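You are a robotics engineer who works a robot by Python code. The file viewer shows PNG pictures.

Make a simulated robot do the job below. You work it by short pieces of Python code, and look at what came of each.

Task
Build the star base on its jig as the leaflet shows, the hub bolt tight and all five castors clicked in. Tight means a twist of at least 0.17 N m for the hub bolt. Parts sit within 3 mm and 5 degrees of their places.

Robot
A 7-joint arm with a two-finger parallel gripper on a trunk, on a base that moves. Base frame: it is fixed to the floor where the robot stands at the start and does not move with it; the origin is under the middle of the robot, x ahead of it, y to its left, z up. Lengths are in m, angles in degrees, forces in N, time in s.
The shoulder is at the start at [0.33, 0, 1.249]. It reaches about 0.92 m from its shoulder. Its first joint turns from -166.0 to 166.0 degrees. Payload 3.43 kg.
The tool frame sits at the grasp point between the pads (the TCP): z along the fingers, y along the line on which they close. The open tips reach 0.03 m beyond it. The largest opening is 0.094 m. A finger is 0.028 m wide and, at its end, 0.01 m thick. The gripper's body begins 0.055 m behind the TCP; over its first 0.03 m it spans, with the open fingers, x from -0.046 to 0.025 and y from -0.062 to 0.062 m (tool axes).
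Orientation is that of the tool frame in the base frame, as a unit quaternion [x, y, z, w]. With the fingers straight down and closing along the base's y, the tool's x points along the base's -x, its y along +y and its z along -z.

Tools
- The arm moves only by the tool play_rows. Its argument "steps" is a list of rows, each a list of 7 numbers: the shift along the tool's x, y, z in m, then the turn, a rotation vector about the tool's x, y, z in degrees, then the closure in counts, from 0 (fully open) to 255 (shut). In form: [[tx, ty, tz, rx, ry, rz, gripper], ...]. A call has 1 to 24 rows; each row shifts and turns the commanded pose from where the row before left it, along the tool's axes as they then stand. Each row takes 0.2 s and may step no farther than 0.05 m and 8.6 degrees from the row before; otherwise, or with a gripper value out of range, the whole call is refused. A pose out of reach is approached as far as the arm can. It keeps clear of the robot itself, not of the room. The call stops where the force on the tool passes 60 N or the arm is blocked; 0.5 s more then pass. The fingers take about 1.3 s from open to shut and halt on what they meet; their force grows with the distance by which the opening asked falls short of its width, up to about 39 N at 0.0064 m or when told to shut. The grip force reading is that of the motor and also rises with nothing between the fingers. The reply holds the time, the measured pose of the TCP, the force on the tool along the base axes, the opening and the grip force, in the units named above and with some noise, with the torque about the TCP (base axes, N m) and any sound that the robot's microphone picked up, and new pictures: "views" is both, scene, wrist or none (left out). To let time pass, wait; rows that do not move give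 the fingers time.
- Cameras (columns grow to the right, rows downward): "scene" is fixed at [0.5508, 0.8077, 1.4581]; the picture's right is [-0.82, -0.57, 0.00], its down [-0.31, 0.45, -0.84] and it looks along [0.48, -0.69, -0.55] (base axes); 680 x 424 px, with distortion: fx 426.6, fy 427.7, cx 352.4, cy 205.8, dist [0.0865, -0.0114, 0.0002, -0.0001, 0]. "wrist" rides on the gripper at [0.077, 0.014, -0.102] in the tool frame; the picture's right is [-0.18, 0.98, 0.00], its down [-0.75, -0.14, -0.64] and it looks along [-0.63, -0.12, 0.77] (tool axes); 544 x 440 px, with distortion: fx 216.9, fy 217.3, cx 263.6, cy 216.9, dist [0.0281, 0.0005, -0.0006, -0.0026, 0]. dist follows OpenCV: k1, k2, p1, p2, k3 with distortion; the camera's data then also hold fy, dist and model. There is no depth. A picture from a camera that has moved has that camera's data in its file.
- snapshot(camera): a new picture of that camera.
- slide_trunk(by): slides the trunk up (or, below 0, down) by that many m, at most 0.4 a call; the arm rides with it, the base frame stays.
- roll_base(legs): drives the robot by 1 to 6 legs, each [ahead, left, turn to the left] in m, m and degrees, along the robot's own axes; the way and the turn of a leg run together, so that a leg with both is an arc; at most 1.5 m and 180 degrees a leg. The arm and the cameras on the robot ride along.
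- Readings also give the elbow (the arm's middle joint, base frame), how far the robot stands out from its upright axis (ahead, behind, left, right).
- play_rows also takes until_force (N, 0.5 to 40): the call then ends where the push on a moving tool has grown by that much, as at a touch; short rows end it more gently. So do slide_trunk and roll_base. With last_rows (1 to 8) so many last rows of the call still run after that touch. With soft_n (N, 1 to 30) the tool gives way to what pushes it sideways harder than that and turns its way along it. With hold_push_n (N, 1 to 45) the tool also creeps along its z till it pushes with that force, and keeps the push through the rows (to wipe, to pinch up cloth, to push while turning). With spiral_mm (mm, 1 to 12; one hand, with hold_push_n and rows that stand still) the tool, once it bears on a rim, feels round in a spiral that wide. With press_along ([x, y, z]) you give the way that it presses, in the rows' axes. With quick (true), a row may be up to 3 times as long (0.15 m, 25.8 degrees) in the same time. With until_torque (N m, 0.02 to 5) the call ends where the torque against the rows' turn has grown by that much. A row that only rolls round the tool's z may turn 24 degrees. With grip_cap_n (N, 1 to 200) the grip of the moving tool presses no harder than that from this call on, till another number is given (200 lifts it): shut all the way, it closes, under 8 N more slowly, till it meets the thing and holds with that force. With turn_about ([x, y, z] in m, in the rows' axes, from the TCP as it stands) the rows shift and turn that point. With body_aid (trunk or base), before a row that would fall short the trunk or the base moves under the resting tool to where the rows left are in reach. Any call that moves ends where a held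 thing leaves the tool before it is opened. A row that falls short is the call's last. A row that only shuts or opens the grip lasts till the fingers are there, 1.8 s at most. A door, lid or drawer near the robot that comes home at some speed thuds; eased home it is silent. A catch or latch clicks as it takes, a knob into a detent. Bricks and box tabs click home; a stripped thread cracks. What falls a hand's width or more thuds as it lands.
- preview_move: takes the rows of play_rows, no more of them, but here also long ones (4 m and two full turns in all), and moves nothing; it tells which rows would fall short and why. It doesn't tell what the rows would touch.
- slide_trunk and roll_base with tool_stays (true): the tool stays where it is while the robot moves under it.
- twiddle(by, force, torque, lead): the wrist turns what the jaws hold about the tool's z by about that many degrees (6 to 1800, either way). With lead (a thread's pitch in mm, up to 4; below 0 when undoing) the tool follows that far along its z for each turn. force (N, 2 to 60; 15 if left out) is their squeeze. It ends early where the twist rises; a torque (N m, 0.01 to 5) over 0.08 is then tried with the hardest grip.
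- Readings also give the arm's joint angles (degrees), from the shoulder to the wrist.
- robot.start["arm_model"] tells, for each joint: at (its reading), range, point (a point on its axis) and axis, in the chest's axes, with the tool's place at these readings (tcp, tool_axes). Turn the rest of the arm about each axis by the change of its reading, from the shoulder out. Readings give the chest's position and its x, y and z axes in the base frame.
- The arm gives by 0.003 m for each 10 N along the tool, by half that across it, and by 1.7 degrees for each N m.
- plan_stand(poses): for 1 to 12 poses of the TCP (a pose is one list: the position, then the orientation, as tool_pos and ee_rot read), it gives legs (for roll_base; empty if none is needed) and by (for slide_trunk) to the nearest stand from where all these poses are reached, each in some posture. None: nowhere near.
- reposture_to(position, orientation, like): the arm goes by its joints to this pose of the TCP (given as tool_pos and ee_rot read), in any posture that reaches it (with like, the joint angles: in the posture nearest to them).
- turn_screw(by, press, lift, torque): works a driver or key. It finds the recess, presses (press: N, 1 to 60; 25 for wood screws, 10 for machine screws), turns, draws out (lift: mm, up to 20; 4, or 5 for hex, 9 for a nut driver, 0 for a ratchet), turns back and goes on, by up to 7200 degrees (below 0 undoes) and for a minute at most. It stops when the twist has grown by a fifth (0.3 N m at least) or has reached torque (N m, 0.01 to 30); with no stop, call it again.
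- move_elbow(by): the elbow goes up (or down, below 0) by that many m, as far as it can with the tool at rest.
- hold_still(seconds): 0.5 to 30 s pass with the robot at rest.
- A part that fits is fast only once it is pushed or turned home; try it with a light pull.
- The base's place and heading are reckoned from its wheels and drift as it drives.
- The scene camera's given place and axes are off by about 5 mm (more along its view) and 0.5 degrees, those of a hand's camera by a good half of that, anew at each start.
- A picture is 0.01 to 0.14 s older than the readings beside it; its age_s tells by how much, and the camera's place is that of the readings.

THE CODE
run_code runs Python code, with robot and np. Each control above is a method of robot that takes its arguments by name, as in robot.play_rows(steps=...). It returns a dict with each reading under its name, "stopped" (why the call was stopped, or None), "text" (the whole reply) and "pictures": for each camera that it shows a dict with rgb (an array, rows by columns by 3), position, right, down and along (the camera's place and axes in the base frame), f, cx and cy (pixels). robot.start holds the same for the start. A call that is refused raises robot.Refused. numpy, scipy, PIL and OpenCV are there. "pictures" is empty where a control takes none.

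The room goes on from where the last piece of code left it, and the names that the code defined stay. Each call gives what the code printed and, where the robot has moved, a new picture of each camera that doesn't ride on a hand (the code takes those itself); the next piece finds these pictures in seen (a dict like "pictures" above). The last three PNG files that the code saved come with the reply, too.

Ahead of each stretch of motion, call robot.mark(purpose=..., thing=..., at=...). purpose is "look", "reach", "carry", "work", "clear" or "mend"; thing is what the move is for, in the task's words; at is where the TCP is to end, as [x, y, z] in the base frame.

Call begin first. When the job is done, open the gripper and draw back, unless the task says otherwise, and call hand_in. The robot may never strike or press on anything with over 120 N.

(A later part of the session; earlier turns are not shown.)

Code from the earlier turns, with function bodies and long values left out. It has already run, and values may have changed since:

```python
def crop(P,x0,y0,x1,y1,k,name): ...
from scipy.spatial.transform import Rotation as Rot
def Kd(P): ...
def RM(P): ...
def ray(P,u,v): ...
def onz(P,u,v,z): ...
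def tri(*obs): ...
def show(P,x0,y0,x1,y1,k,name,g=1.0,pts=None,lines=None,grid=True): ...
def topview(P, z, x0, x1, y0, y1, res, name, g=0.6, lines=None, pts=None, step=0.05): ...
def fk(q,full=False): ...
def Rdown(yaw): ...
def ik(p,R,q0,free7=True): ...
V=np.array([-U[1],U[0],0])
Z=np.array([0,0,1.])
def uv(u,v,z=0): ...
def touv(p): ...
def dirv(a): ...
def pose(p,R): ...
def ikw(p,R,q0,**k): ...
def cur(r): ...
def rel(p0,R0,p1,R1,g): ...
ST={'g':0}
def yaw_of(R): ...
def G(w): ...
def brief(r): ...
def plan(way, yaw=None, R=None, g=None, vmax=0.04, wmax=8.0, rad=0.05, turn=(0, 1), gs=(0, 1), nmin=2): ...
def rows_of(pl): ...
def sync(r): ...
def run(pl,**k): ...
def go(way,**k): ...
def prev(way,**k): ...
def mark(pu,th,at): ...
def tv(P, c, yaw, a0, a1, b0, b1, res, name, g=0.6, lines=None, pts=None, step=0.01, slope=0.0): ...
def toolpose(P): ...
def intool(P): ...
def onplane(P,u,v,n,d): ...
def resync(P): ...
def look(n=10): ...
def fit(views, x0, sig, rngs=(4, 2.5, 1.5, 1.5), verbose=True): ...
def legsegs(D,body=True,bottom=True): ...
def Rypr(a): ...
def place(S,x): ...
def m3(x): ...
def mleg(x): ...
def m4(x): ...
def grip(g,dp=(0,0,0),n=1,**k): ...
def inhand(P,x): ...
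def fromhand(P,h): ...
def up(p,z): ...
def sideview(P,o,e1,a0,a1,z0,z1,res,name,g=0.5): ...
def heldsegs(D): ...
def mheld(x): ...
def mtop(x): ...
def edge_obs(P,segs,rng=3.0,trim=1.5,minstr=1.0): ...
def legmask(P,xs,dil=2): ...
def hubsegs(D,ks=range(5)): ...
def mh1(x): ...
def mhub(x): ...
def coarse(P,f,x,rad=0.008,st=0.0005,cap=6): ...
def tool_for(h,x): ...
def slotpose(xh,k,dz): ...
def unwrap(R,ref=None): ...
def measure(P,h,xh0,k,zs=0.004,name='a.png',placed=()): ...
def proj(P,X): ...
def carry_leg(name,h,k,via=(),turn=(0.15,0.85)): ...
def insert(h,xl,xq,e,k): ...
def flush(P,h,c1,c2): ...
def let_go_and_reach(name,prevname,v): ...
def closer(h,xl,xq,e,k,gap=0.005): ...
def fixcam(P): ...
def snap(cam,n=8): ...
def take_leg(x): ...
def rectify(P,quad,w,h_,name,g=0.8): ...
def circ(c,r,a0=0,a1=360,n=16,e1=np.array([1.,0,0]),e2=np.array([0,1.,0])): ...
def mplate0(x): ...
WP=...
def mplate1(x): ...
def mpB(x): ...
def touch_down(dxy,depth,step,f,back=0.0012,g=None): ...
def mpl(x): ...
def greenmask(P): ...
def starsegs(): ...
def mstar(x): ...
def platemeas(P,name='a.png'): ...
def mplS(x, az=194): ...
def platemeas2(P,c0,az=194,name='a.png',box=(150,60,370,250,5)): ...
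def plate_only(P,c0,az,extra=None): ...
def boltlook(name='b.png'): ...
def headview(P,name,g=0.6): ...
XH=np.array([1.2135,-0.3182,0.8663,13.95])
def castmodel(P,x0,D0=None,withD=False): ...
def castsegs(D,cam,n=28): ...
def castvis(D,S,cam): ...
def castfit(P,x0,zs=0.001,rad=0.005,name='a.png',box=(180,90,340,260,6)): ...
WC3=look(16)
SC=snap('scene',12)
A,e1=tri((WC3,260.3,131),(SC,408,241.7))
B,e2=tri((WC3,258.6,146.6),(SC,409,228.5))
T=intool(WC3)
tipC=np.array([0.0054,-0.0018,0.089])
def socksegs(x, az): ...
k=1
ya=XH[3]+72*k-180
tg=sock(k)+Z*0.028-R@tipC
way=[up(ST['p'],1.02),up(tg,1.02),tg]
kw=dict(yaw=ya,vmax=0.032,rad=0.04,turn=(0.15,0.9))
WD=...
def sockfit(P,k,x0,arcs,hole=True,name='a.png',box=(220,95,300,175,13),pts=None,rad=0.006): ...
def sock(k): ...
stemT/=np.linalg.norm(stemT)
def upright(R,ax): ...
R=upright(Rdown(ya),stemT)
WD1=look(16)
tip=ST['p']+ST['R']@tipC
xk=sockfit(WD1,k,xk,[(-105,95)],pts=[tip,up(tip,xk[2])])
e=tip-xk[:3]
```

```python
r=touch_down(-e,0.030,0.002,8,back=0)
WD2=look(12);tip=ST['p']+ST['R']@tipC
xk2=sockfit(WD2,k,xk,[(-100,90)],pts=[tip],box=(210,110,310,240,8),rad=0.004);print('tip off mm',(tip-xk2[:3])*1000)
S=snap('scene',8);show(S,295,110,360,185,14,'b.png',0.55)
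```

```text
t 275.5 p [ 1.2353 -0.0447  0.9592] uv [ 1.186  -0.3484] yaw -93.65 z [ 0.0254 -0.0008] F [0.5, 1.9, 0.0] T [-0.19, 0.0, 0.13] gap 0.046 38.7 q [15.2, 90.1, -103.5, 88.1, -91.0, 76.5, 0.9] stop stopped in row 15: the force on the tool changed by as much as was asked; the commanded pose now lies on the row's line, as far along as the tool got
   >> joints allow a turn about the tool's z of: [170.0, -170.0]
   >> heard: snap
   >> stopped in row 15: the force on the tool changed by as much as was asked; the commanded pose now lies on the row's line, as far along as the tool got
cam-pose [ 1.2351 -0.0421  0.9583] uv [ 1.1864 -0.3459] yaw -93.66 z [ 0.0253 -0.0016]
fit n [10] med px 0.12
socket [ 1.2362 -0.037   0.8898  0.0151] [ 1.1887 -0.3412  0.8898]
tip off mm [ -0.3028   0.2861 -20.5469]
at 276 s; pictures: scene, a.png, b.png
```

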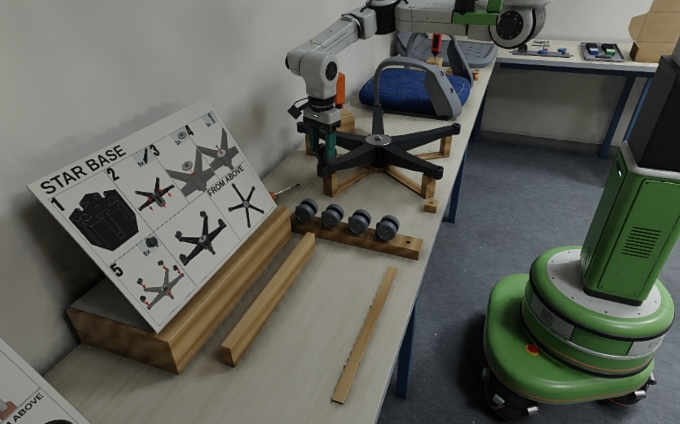

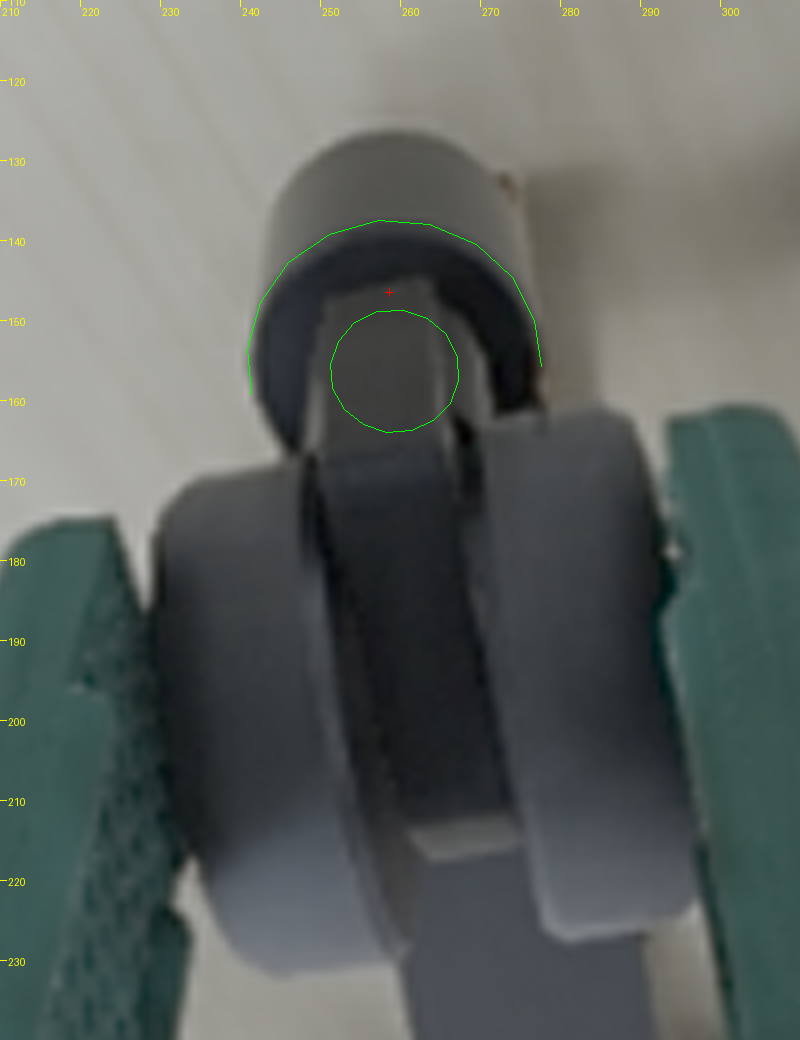

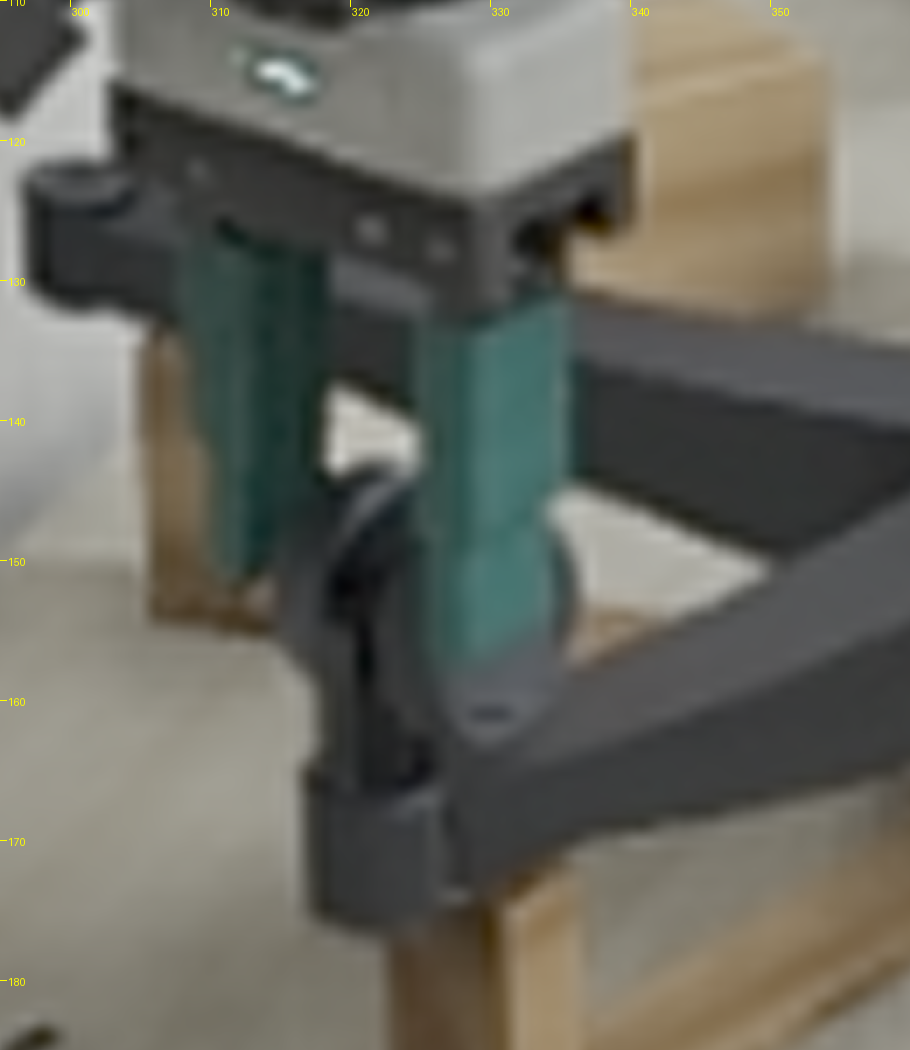

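```python
def tug(name):
    mark('work',name,ST['p']);z0=ST['p'][2]
    r=robot.play_rows(steps=[list(map(float,ST['R'].T@(Z*0.0006)))+[0,0,0,255]]*9,until_force=3.0);brief(r);sync(r);print('rose mm %.1f'%((ST['p'][2]-z0)*1000));return r
r=tug('first castor')
WD3=look(12);tip=ST['p']+ST['R']@tipC
xk3=sockfit(WD3,k,xk2,[(-100,90)],pts=[tip],box=(210,110,310,240,8),rad=0.003);print('tip off mm',(tip-xk3[:3])*1000,proj(WD2,xk2[:3]),proj(WD3,xk3[:3]))
```

```text
t 278.0 p [ 1.2349 -0.0431  0.9624] uv [ 1.186  -0.3468] yaw -93.48 z [0.0255 0.0021] F [1.3, 0.8, -3.2] T [-0.09, 0.03, 0.18] gap 0.0456 38.7 q [15.3, 90.3, -103.2, 88.3, -90.8, 76.6, 0.9] stop stopped in row 9: the force on the tool changed by as much as was asked; the commanded pose now lies on the row's line, as far along as the tool got
   >> joints allow a turn about the tool's z of: [170.0, -170.0]
   >> stopped in row 9: the force on the tool changed by as much as was asked; the commanded pose now lies on the row's line, as far along as the tool got
rose mm 4.1
cam-pose [ 1.2345 -0.0418  0.9621] uv [ 1.1859 -0.3455] yaw -93.60 z [0.0227 0.0012]
fit n [10] med px 0.20
socket [ 1.235  -0.0388  0.8898  0.0155] [ 1.1872 -0.3427  0.8898]
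tip off mm [  0.0512   2.6314 -16.702 ] [[259.352  156.5887]] [[259.5453 157.2672]]
at 278 s; pictures: scene, a.png
```

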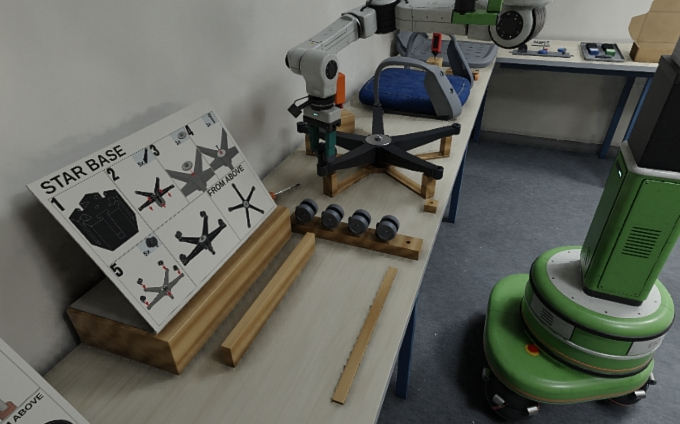

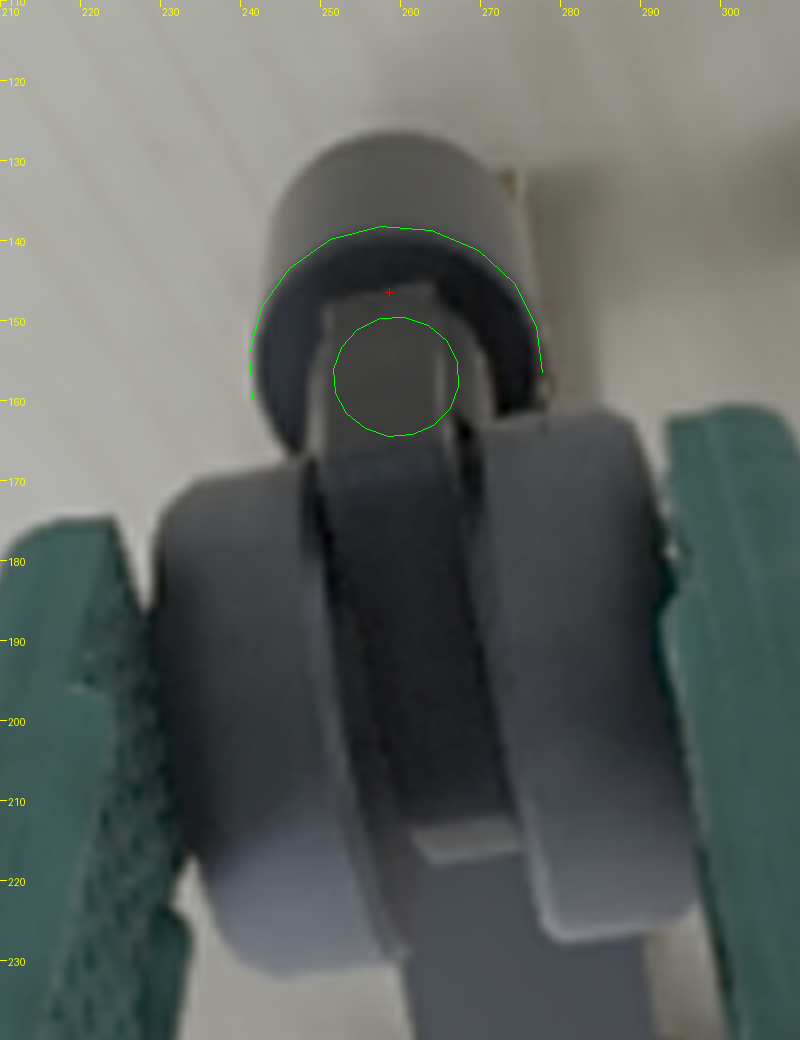

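```python
def release_castor(name,down):
    mark('clear',name,ST['p']+Z*0.05)
    p=ST['p']-Z*down
    run([((ST['p']+p)/2,ST['R'],255,ST['yaw']),(p,ST['R'],255,ST['yaw']),(p,ST['R'],G(0.066),ST['yaw'])])
def reach_castor(name,i,outward,via=(),turn=(0.12,0.85),R=None):
    xc=np.r_[uv(0.872+0.074*i,-0.1815,0.840),14,0,0];gp=xc[:3]+0.013*dirv(14)+Z*0.038
    mark('reach',name,gp)
    way=[up(ST['p'],1.025),*via,up(gp,1.025 if not via else 1.0),up(gp,0.915)];kw=dict(yaw=-166 if outward else 14,rad=0.035,vmax=0.04,turn=turn)
    assert prev(way+[gp],**kw)
    go(way,**kw);P=look();return castfit(P,xc,zs=0.0005,rad=0.006),P
release_castor('first castor',0.0035)
xc,WC=reach_castor('second castor',1,True)
S=snap('scene',8);show(S,295,110,360,185,14,'b.png',0.55,pts=[])
```

```text
t 279.1 p [ 1.2342 -0.0452  0.9592] uv [ 1.1848 -0.3486] yaw -93.97 z [ 0.0254 -0.0009] F [0.0, -0.3, -0.1] T [-0.02, 0.02, 0.0] gap 0.0659 0.0 q [15.3, 90.2, -103.5, 88.2, -91.0, 76.5, 1.3] stop None
   >> joints allow a turn about the tool's z of: [170.0, -170.0]
   err mm [-0.3009 -3.3707  0.5987]
15 every row is in reach
t 282.6 p [0.9748 0.0605 0.9144] uv [ 0.9595 -0.1821] yaw -166.11 z [0.0017 0.0022] F [-0.6, -0.6, -0.1] T [-0.05, -0.01, -0.02] gap 0.0659 0.1 q [-15.1, 87.8, -108.4, 94.4, -93.9, 71.8, 110.6] stop None
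   >> joints allow a turn about the tool's z of: [60.0, -280.0]
   err mm [ 0.667  -0.4297 -0.6   ]
cam-pose [0.9759 0.0621 0.9135] uv [ 0.961  -0.1809] yaw -166.15 z [0.0009 0.0035]
fit n [31] med px 0.21
castor [ 0.9475 -0.1816  0.8402] [13.5589 -0.      0.2155] in tool [-0.0137  0.001   0.0732]
Traceback (most recent call last):
  File "code77", line 14, in <module>
    S=snap('scene',8);show(S,295,110,360,185,14,'b.png',0.55,pts=[])
                      ~~~~^^^^^^^^^^^^^^^^^^^^^^^^^^^^^^^^^^^^^^^^^^
  File "code2", line 41, in show
    for u,v in proj(P,pts):
               ~~~~^^^^^^^
  File "code31", line 5, in proj
    c=(X-P['position'])@RM(P);zz=np.maximum(c[:,2],0.4*np.hypot(c[:,0],c[:,1])+1e-9)
       ~^~~~~~~~~~~~~~
ValueError: operands could not be broadcast together with shapes (1,0) (3,)
at 283 s; pictures: scene, a.png
```

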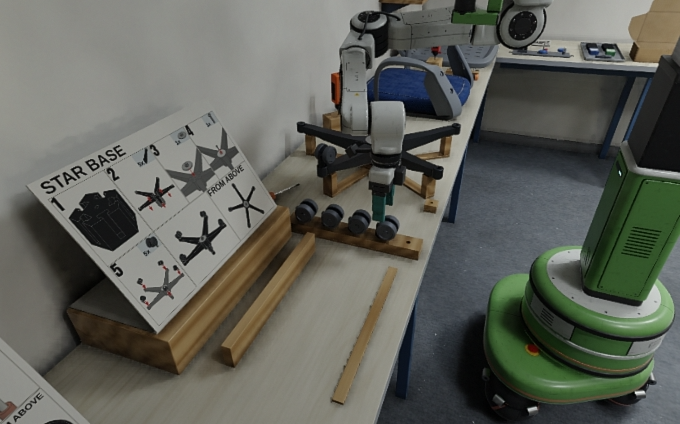

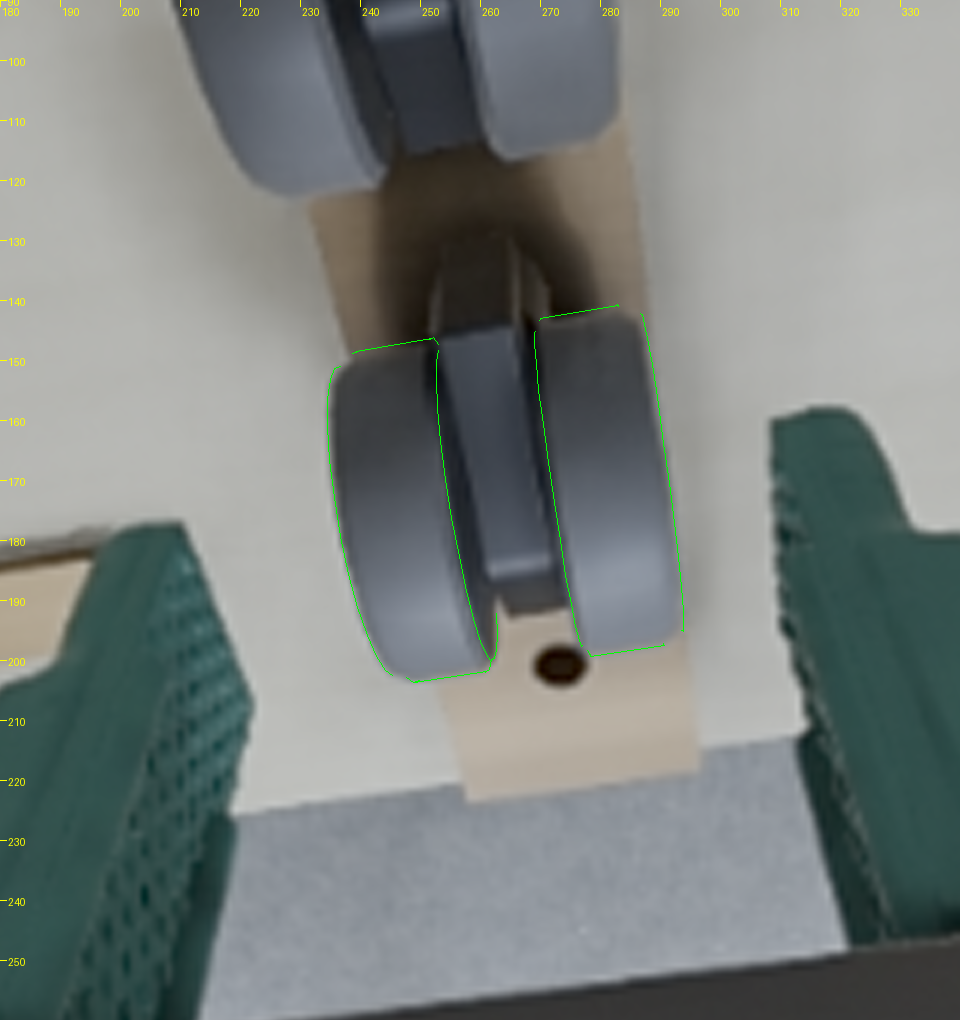

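```python
k=2;ya=XH[3]+72*k-180;R=Rdown(ya);tipC=np.array([0.005,0,0.091]);tg=sock(k)+Z*0.02-R@tipC
ok=prev([up(ST['p'],1.01),up(tg,1.01),tg,tg-Z*0.045],yaw=ya,turn=(0.15,0.8))
def take_castor(xc,outward):
    gp=xc[:3]+0.013*dirv(14)+Z*0.038+V*(0.0005 if outward else -0.0005)
    go([gp+Z*0.022,gp],yaw=-166 if outward else 14,vmax=0.013,turn=(0,0.5));r=grip(255)
    P=look();x=castfit(P,xc,zs=0.0005,rad=0.003,name='b.png');assert 0.043<r['finger_gap']<0.048
    return inhand(P,x),P
if ok:
    hc_,WC2=take_castor(xc,True)
    mark('carry','second castor',tg-Z*0.04)
    r=go([ST['p']+Z*0.03,up(ST['p'],1.01),up(tg,1.01),tg],yaw=ya,vmax=0.026,rad=0.04,turn=(0.2,0.95))
    WD=look(16);xk=sockfit(WD,k,sock(k),[(-105,95)],pts=[ST['p']+ST['R']@tipC]);show(WD,200,100,320,250,7,'c.png',0.6)
```

```text
24 would fall short: row 22 (row 22: joint 4 at its end (1 is at the shoulder); short by 0.012 m and 0.0 degrees; another posture of the arm reaches the last pose; with body_aid the robot looks for a place from which the rows are in reach)
at 283 s; pictures: scene
```

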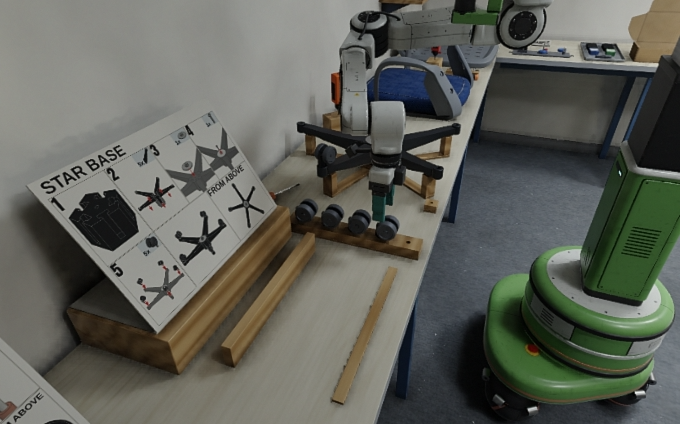

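```python
d=-Z*0.10
ok=prev([up(ST['p'],0.878),up(ST['p'],1.005)+d,up(tg,1.005)+d,tg-Z*0.045+d],yaw=ya,turn=(0.25,0.85))
if ok:
    hc_,WC2=take_castor(xc,True)
    mark('carry','second castor',tg-Z*0.04)
    r=robot.slide_trunk(by=0.10);brief(r);sync(r);assert not r['stopped']
    r=go([up(ST['p']+(tg-ST['p'])*0.3,1.008),up(tg,1.006)],yaw=ya,vmax=0.026,rad=0.04,turn=(0,1))
    WD=look(16);xk=sockfit(WD,k,sock(k),[(-105,95)],pts=[ST['p']+ST['R']@tipC]);show(WD,200,100,320,250,7,'c.png',0.6)
```

```text
24 every row is in reach
t 283.8 p [0.977  0.0596 0.8779] uv [ 0.9614 -0.1836] yaw -166.22 z [0.0017 0.0022] F [0.5, 0.4, -0.5] T [0.01, 0.02, 0.02] gap 0.0659 0.0 q [-15.7, 84.8, -110.8, 92.3, -96.6, 69.5, 110.3] stop None
   >> joints allow a turn about the tool's z of: [60.0, -280.0]
   err mm [ 1.5245 -2.1206 -0.3471]
t 285.1 p [0.9743 0.059  0.8795] uv [ 0.9587 -0.1835] yaw -166.22 z [0.002  0.0002] F [-0.3, -0.5, 0.4] T [0.01, 0.04, 0.02] gap 0.0457 38.9 q [-15.9, 84.8, -110.8, 92.1, -96.4, 69.7, 110.2] stop None
   >> mean force: [-0.27, 0.06, 0.65]
   >> joints allow a turn about the tool's z of: [60.0, -280.0]
   err mm [-1.1755 -2.7206  1.2529]
cam-pose [0.9755 0.0599 0.8789] uv [ 0.9601 -0.1829] yaw -166.10 z [ 0.0007 -0.0005]
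fit n [19] med px 0.31
castor [ 0.947  -0.1837  0.8406] [14.6325 -0.      0.2636] in tool [-0.0131  0.0009  0.0383]
t 286.9 p [0.9737 0.059  0.9775] uv [ 0.9581 -0.1833] yaw -166.22 z [0.002  0.0002] F [-0.1, -0.1, -0.2] T [-0.02, 0.01, 0.0] gap 0.0457 38.7 q [-15.7, 84.8, -110.5, 92.3, -96.6, 69.9, 110.3] stop None
t 291.4 p [ 0.9623 -0.2165  1.0081] uv [ 0.879  -0.4475] yaw -22.01 z [ 0.0012 -0.0043] F [-0.8, -0.1, -0.3] T [0.03, 0.05, 0.01] gap 0.0457 38.6 q [1.6, 102.5, -129.7, 142.4, -115.6, 56.7, 0.2] stop None
   >> joints allow a turn about the tool's z of: [210.0, -190.0]
   err mm [ 1.8319 -0.7885  2.1   ]
cam-pose [ 0.9619 -0.2154  1.0076] uv [ 0.8789 -0.4463] yaw -22.02 z [ 0.0014 -0.0037]
fit n [11] med px 0.10
socket [ 0.9529 -0.2102  0.8898  0.0152] [ 0.8715 -0.439   0.8898]
at 291 s; pictures: scene, b.png, a.png, c.png
```

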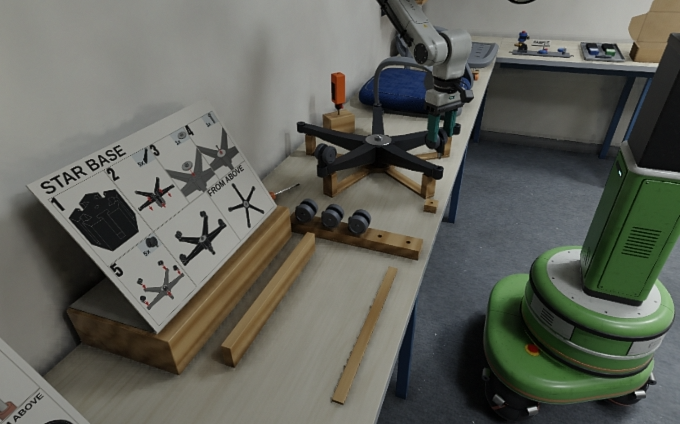

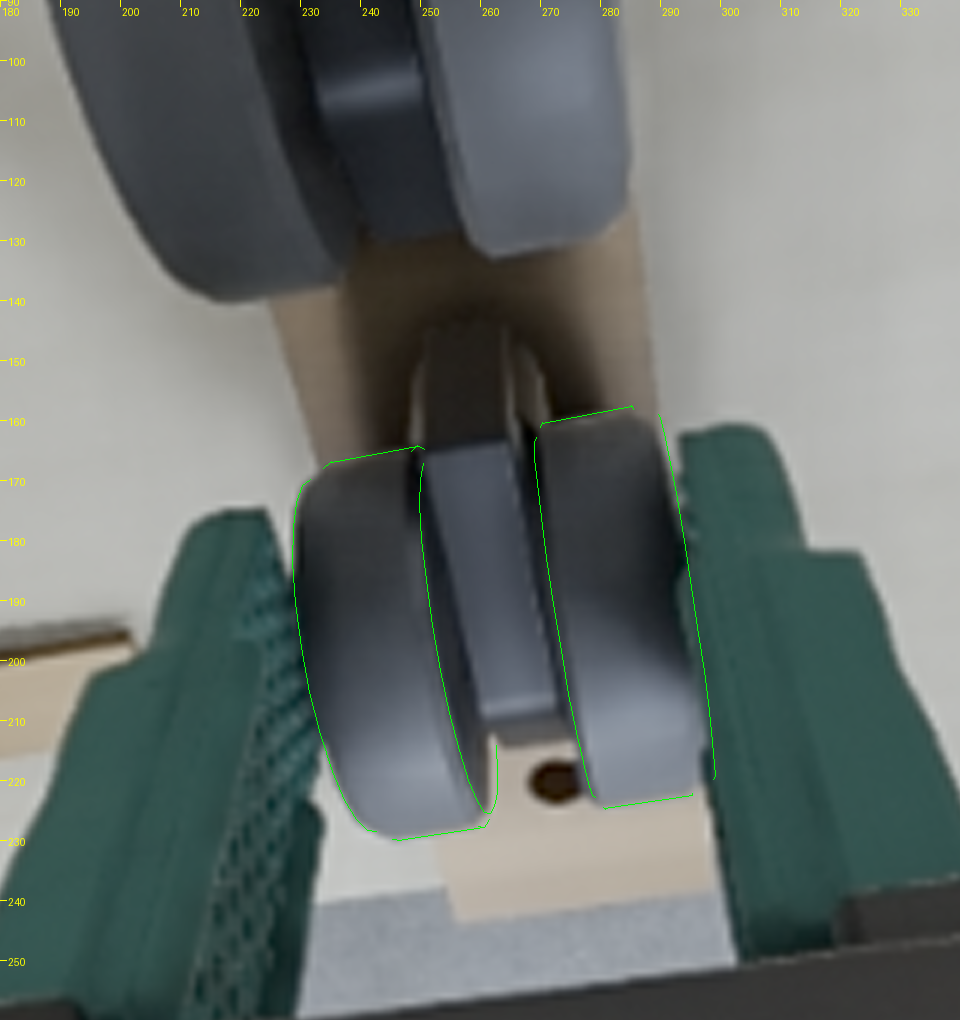

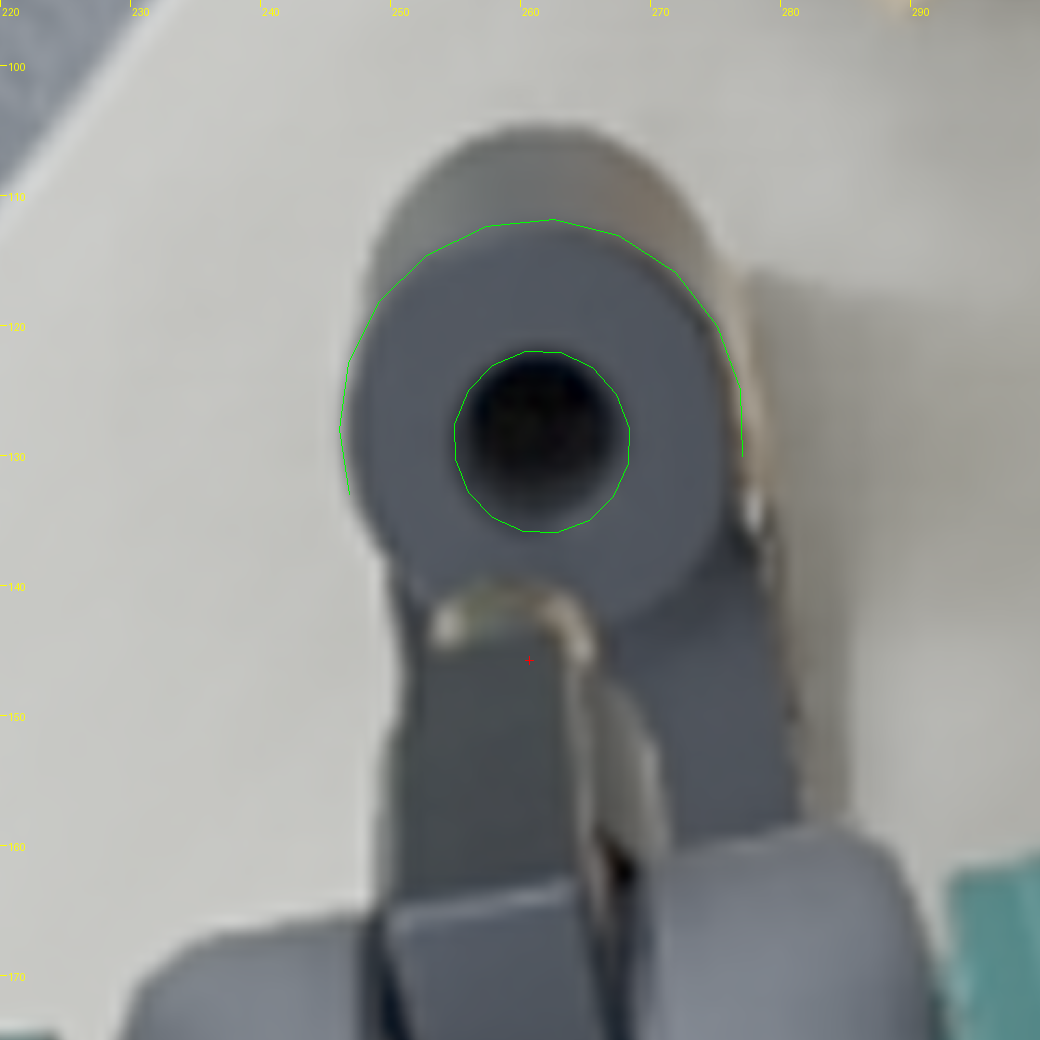

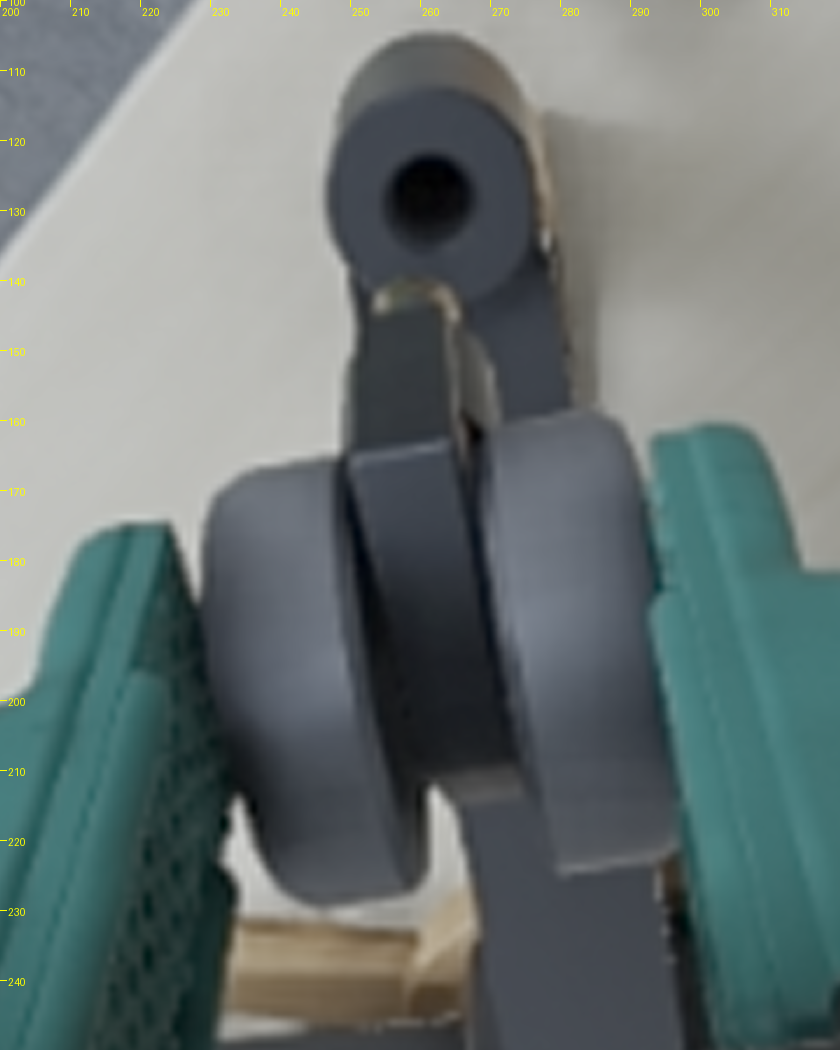

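```python
tipC=onplane(intool(WD),259.3,145.4,[0,0,1],0.0912);print(tipC)
stemT=np.array([0,-0.014,1.]);R=upright(Rdown(ya),stemT)
r=go([xk[:3]+Z*0.006-R@tipC],yaw=ya,R=R,vmax=0.007,turn=(0,0.7))
WD1=look(16);tip=ST['p']+ST['R']@tipC
xk=sockfit(WD1,k,xk,[(-105,95)],pts=[tip,up(tip,xk[2])],name='b.png');e=tip-xk[:3];print('tip off mm',e*1000)
if np.linalg.norm(e[:2])<0.003:
    r=touch_down(-e,e[2]+0.026,0.002,10,back=0)
    WD2=look(12);tip=ST['p']+ST['R']@tipC
    xk2=sockfit(WD2,k,xk,[(-100,90)],pts=[tip],box=(210,110,310,240,8),rad=0.004);print('tip off mm',(tip-xk2[:3])*1000)
    S=snap('scene',8);show(S,405,120,470,195,14,'c.png',0.55)
```

```text
[ 0.0055 -0.0012  0.0912]
t 292.6 p [ 0.9593 -0.2124  0.9866] uv [ 0.8771 -0.4428] yaw -22.02 z [0.0105 0.0122] F [0.2, -0.6, -1.0] T [0.03, 0.05, 0.0] gap 0.0457 39.0 q [-0.1, 99.0, -131.5, 141.1, -120.1, 58.0, 3.1] stop None
   >> joints allow a turn about the tool's z of: [220.0, -200.0]
   err mm [ 1.2808 -0.112  -0.4081]
cam-pose [ 0.9592 -0.2114  0.9867] uv [ 0.8773 -0.4417] yaw -22.05 z [0.0074 0.0108]
fit n [11] med px 0.16
socket [ 0.947  -0.2052  0.8898  0.0139] [ 0.867  -0.4327  0.8898]
tip off mm [ 7.2549 -4.2473  5.7172]
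at 293 s; pictures: scene, b.png
```

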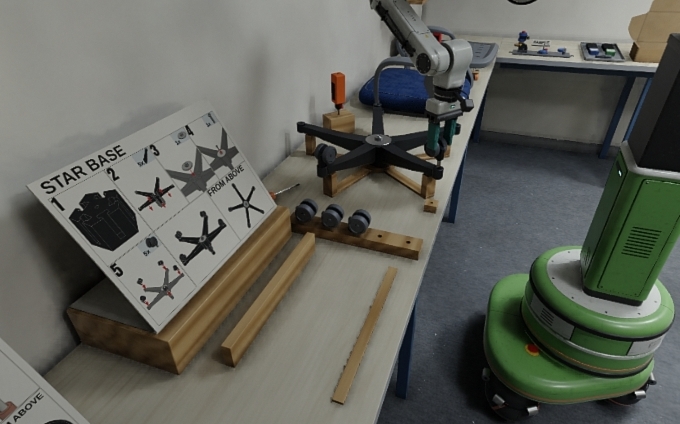

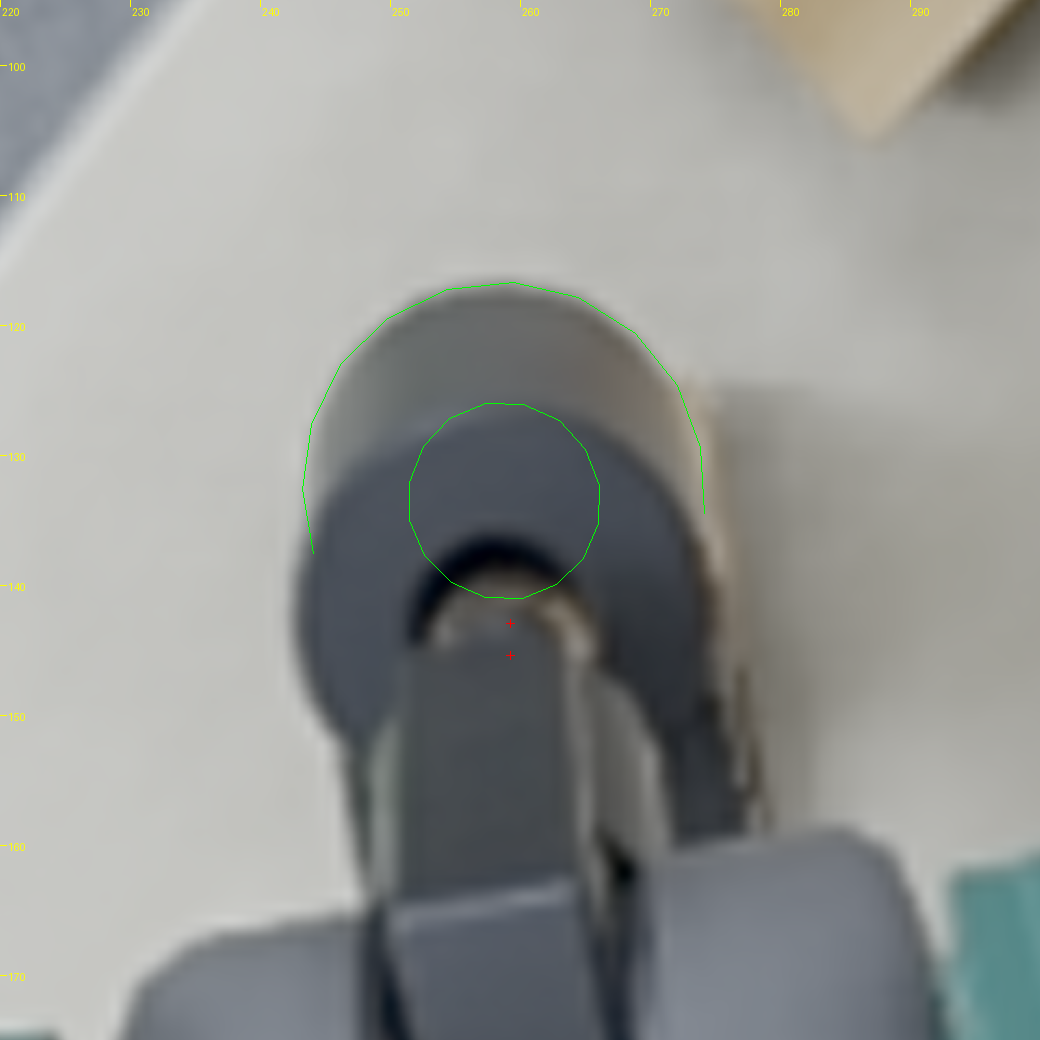

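```python
xk=sockfit(WD1,k,onz(WD1,258.6,143.5,0.8898),[(-105,95)],pts=[tip,up(tip,xk[2])],name='b.png',rad=0);e=tip-xk[:3];print('tip off mm',e*1000)
if np.linalg.norm(e[:2])<0.003:
    r=touch_down(-e,e[2]+0.026,0.002,10,back=0)
    WD2=look(12);tip=ST['p']+ST['R']@tipC
    xk2=sockfit(WD2,k,xk,[(-100,90)],pts=[tip],box=(210,110,310,240,8),rad=0.002);print('tip off mm',(tip-xk2[:3])*1000)
    S=snap('scene',8);show(S,405,120,470,195,14,'c.png',0.55)
```

```text
fit n [11] med px 0.15
socket [ 0.9547 -0.2102  0.8898  0.0154] [ 0.8732 -0.4395  0.8898]
tip off mm [-0.3885  0.7409  5.7172]
t 296.4 p [ 0.958  -0.2127  0.9609] uv [ 0.8758 -0.4427] yaw -21.91 z [0.0144 0.0115] F [-2.7, 0.9, -1.7] T [-0.06, -0.18, 0.01] gap 0.0457 38.4 q [-0.6, 95.2, -134.0, 138.6, -123.8, 58.8, 3.3] stop stopped in row 16: the force on the tool changed by as much as was asked; the commanded pose now lies on the row's line, as far along as the tool got
   >> joints allow a turn about the tool's z of: [230.0, -190.0]
   >> heard: snap
   >> stopped in row 16: the force on the tool changed by as much as was asked; the commanded pose now lies on the row's line, as far along as the tool got
cam-pose [ 0.9576 -0.2106  0.9601] uv [ 0.8759 -0.4406] yaw -22.00 z [0.0126 0.0116]
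fit n [9] med px 0.35
socket [ 0.9543 -0.2087  0.8898  0.0154] [ 0.8732 -0.4379  0.8898]
tip off mm [ -1.1431   0.0178 -20.9835]
at 296 s; pictures: scene, b.png, a.png, c.png
```

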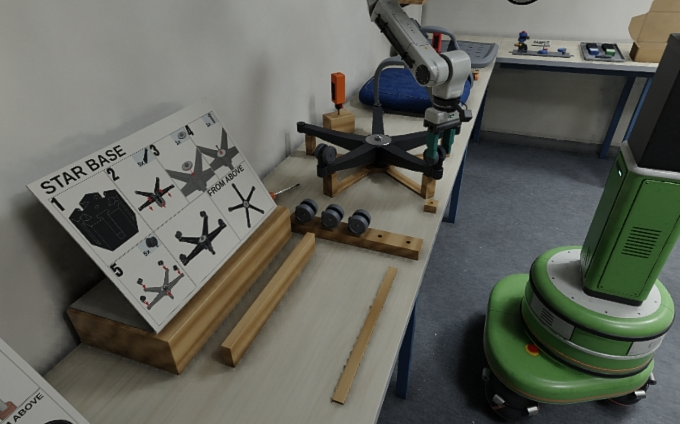

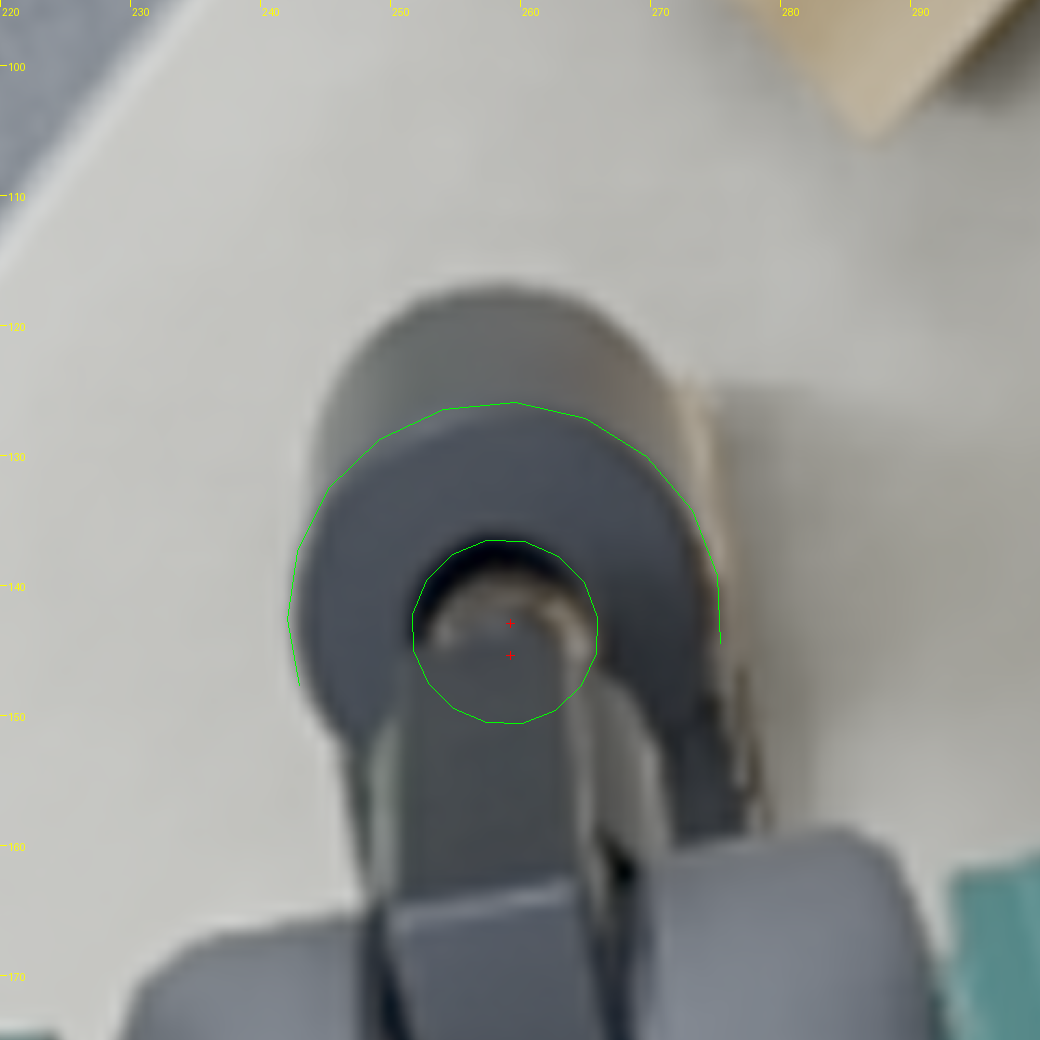

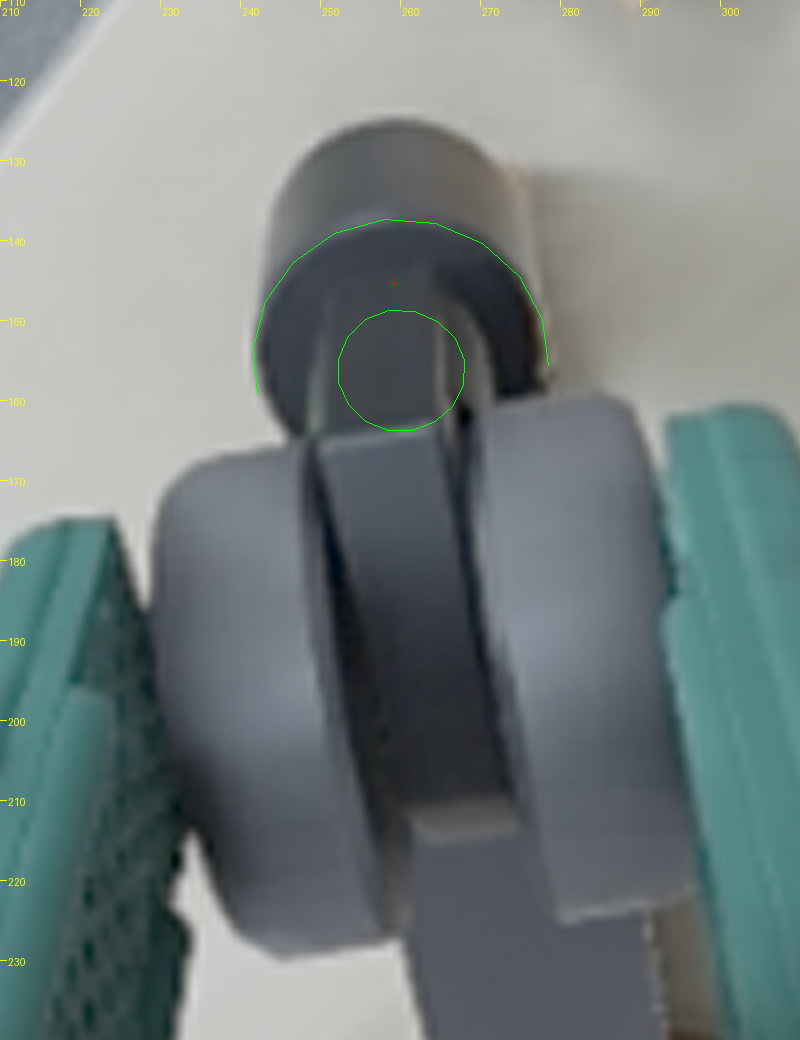

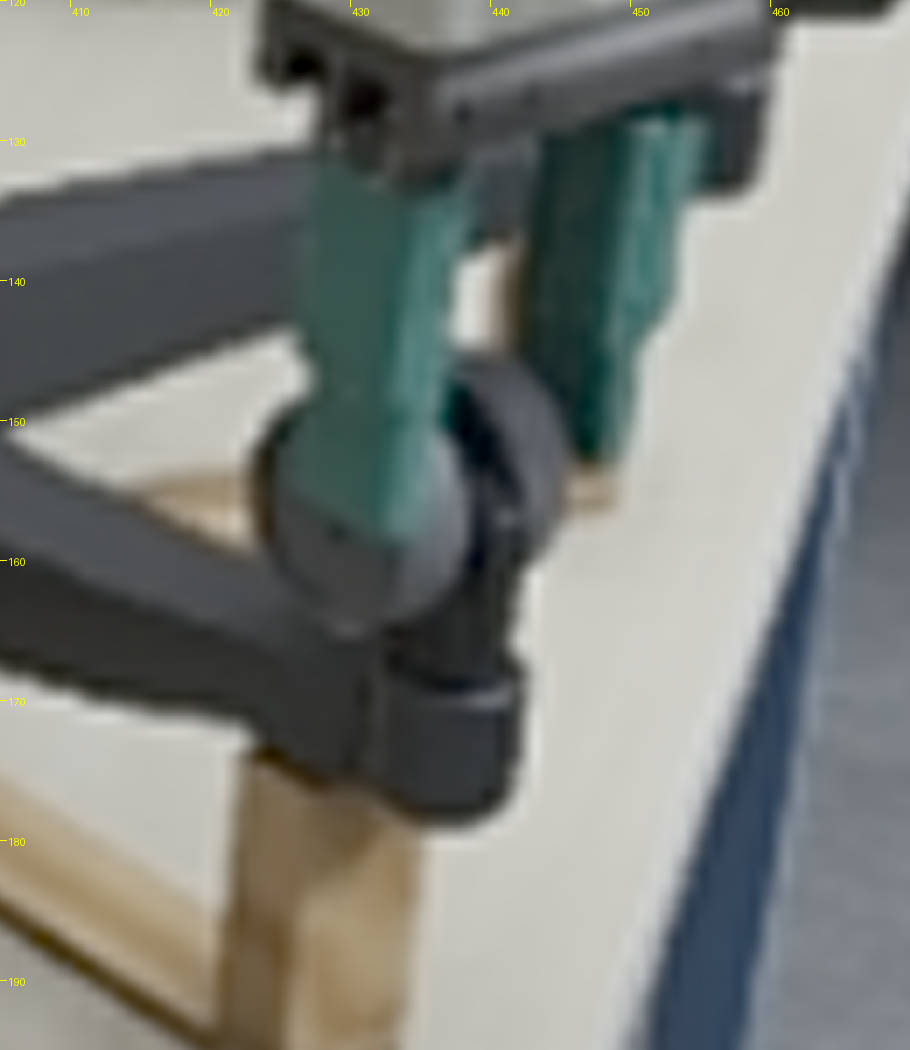

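```python
def tug(name):
    mark('work',name,ST['p']);z0=ST['p'][2]
    r=robot.play_rows(steps=[list(map(float,ST['R'].T@(Z*0.0008)))+[0,0,0,255]]*6,until_force=3.0);brief(r);P=look(8);print('rose mm %.1f'%((ST['p'][2]-z0)*1000));return r,P,ST['p'][2]-z0
r,WD3,dz=tug('second castor')
xk3=sockfit(WD3,k,xk2[:3]+Z*dz,[(-100,90)],box=(210,110,310,240,8),rad=0,name='b.png');dpx=proj(WD3,xk3[:3])-proj(WD2,xk2[:3]);print(dpx)
if dpx[0,1]>-0.9 and 'heard' not in r['text']:
    release_castor('second castor',dz)
    xc,WC=reach_castor('third castor',2,False)
    show(WC,0,0,544,440,2,'c.png',0.6)
```

```text
t 298.4 p [ 0.9596 -0.2134  0.9653] uv [ 0.8772 -0.4438] yaw -22.04 z [0.007  0.0149] F [-0.4, -1.0, -3.1] T [0.0, 0.01, -0.01] gap 0.0456 38.6 q [-0.2, 95.7, -133.8, 138.9, -123.3, 58.1, 2.8] stop stopped in row 6: the force on the tool changed by as much as was asked; the commanded pose now lies on the row's line, as far along as the tool got
   >> joints allow a turn about the tool's z of: [230.0, -190.0]
   >> stopped in row 6: the force on the tool changed by as much as was asked; the commanded pose now lies on the row's line, as far along as the tool got
cam-pose [ 0.9594 -0.2124  0.9643] uv [ 0.8773 -0.4428] yaw -21.98 z [0.0065 0.0135]
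rose mm 4.2
fit n [9] med px 0.11
socket [ 0.9545 -0.2098  0.894   0.0151] [ 0.8731 -0.4391  0.894 ]
[[-0.2626 -1.4908]]
at 298 s; pictures: scene, b.png
```

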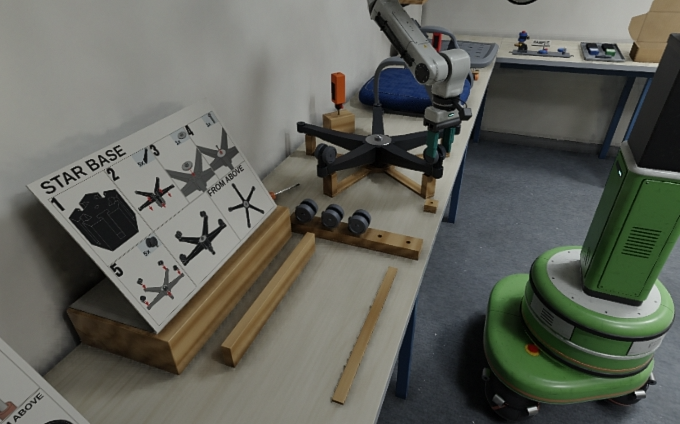

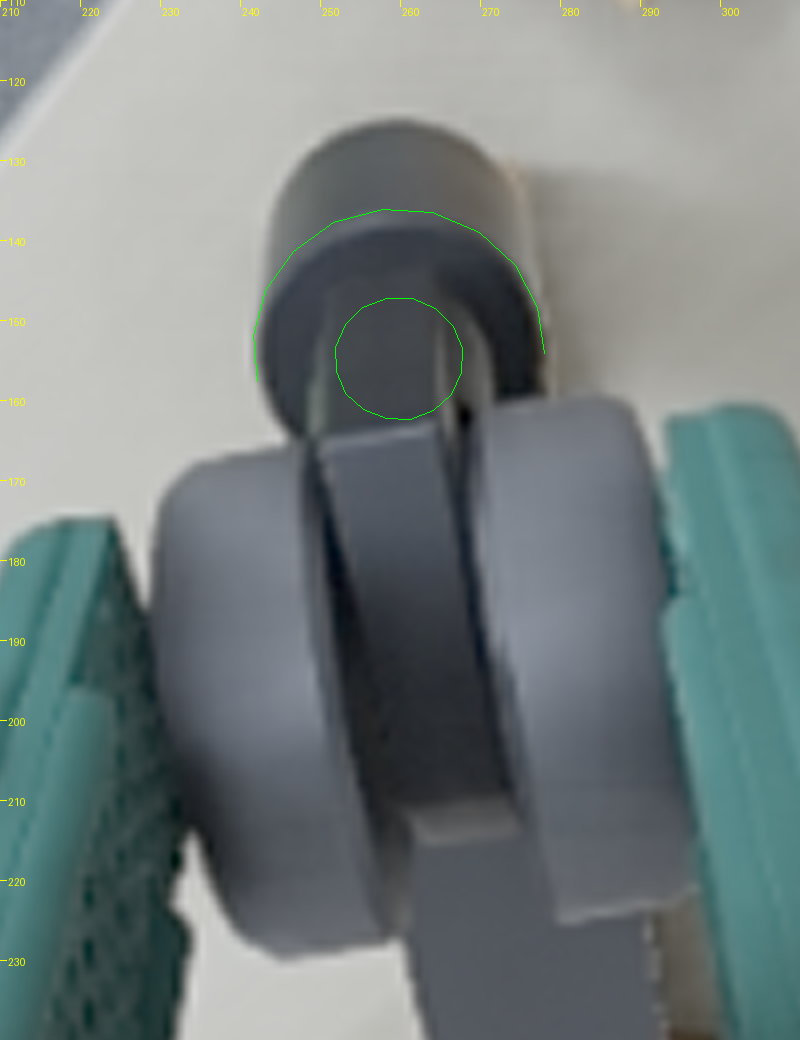

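```python
release_castor('second castor',dz)
xc,WC=reach_castor('third castor',2,False)
show(WC,0,0,544,440,2,'c.png',0.6)
```

```text
t 299.4 p [ 0.959  -0.213   0.9608] uv [ 0.8767 -0.4433] yaw -22.01 z [0.0086 0.0126] F [-0.3, 0.3, -0.2] T [0.0, -0.03, 0.0] gap 0.0657 0.0 q [-0.4, 95.0, -134.2, 138.4, -123.9, 58.5, 3.0] stop None
   >> joints allow a turn about the tool's z of: [230.0, -190.0]
   err mm [-0.4499 -0.5832  0.7373]
15 every row is in reach
t 302.8 p [1.0468 0.0802 0.9157] uv [ 1.0342 -0.1808] yaw 14.25 z [0.0037 0.0025] F [0.5, -0.6, -0.1] T [-0.04, -0.01, 0.01] gap 0.0657 0.0 q [-18.3, 86.0, -123.9, 77.1, -86.4, 56.1, -84.6] stop None
   >> joints allow a turn about the tool's z of: [260.0, -80.0]
   err mm [0.9598 0.9924 0.7   ]
cam-pose [1.0456 0.0816 0.9149] uv [ 1.0334 -0.1792] yaw 14.22 z [ 0.0047 -0.0013]
fit n [32] med px 0.15
castor [ 1.0193 -0.1811  0.8383] [13.8349 -0.      0.1905] in tool [ 0.0144 -0.0018  0.0765]
at 303 s; pictures: scene, a.png, c.png
```

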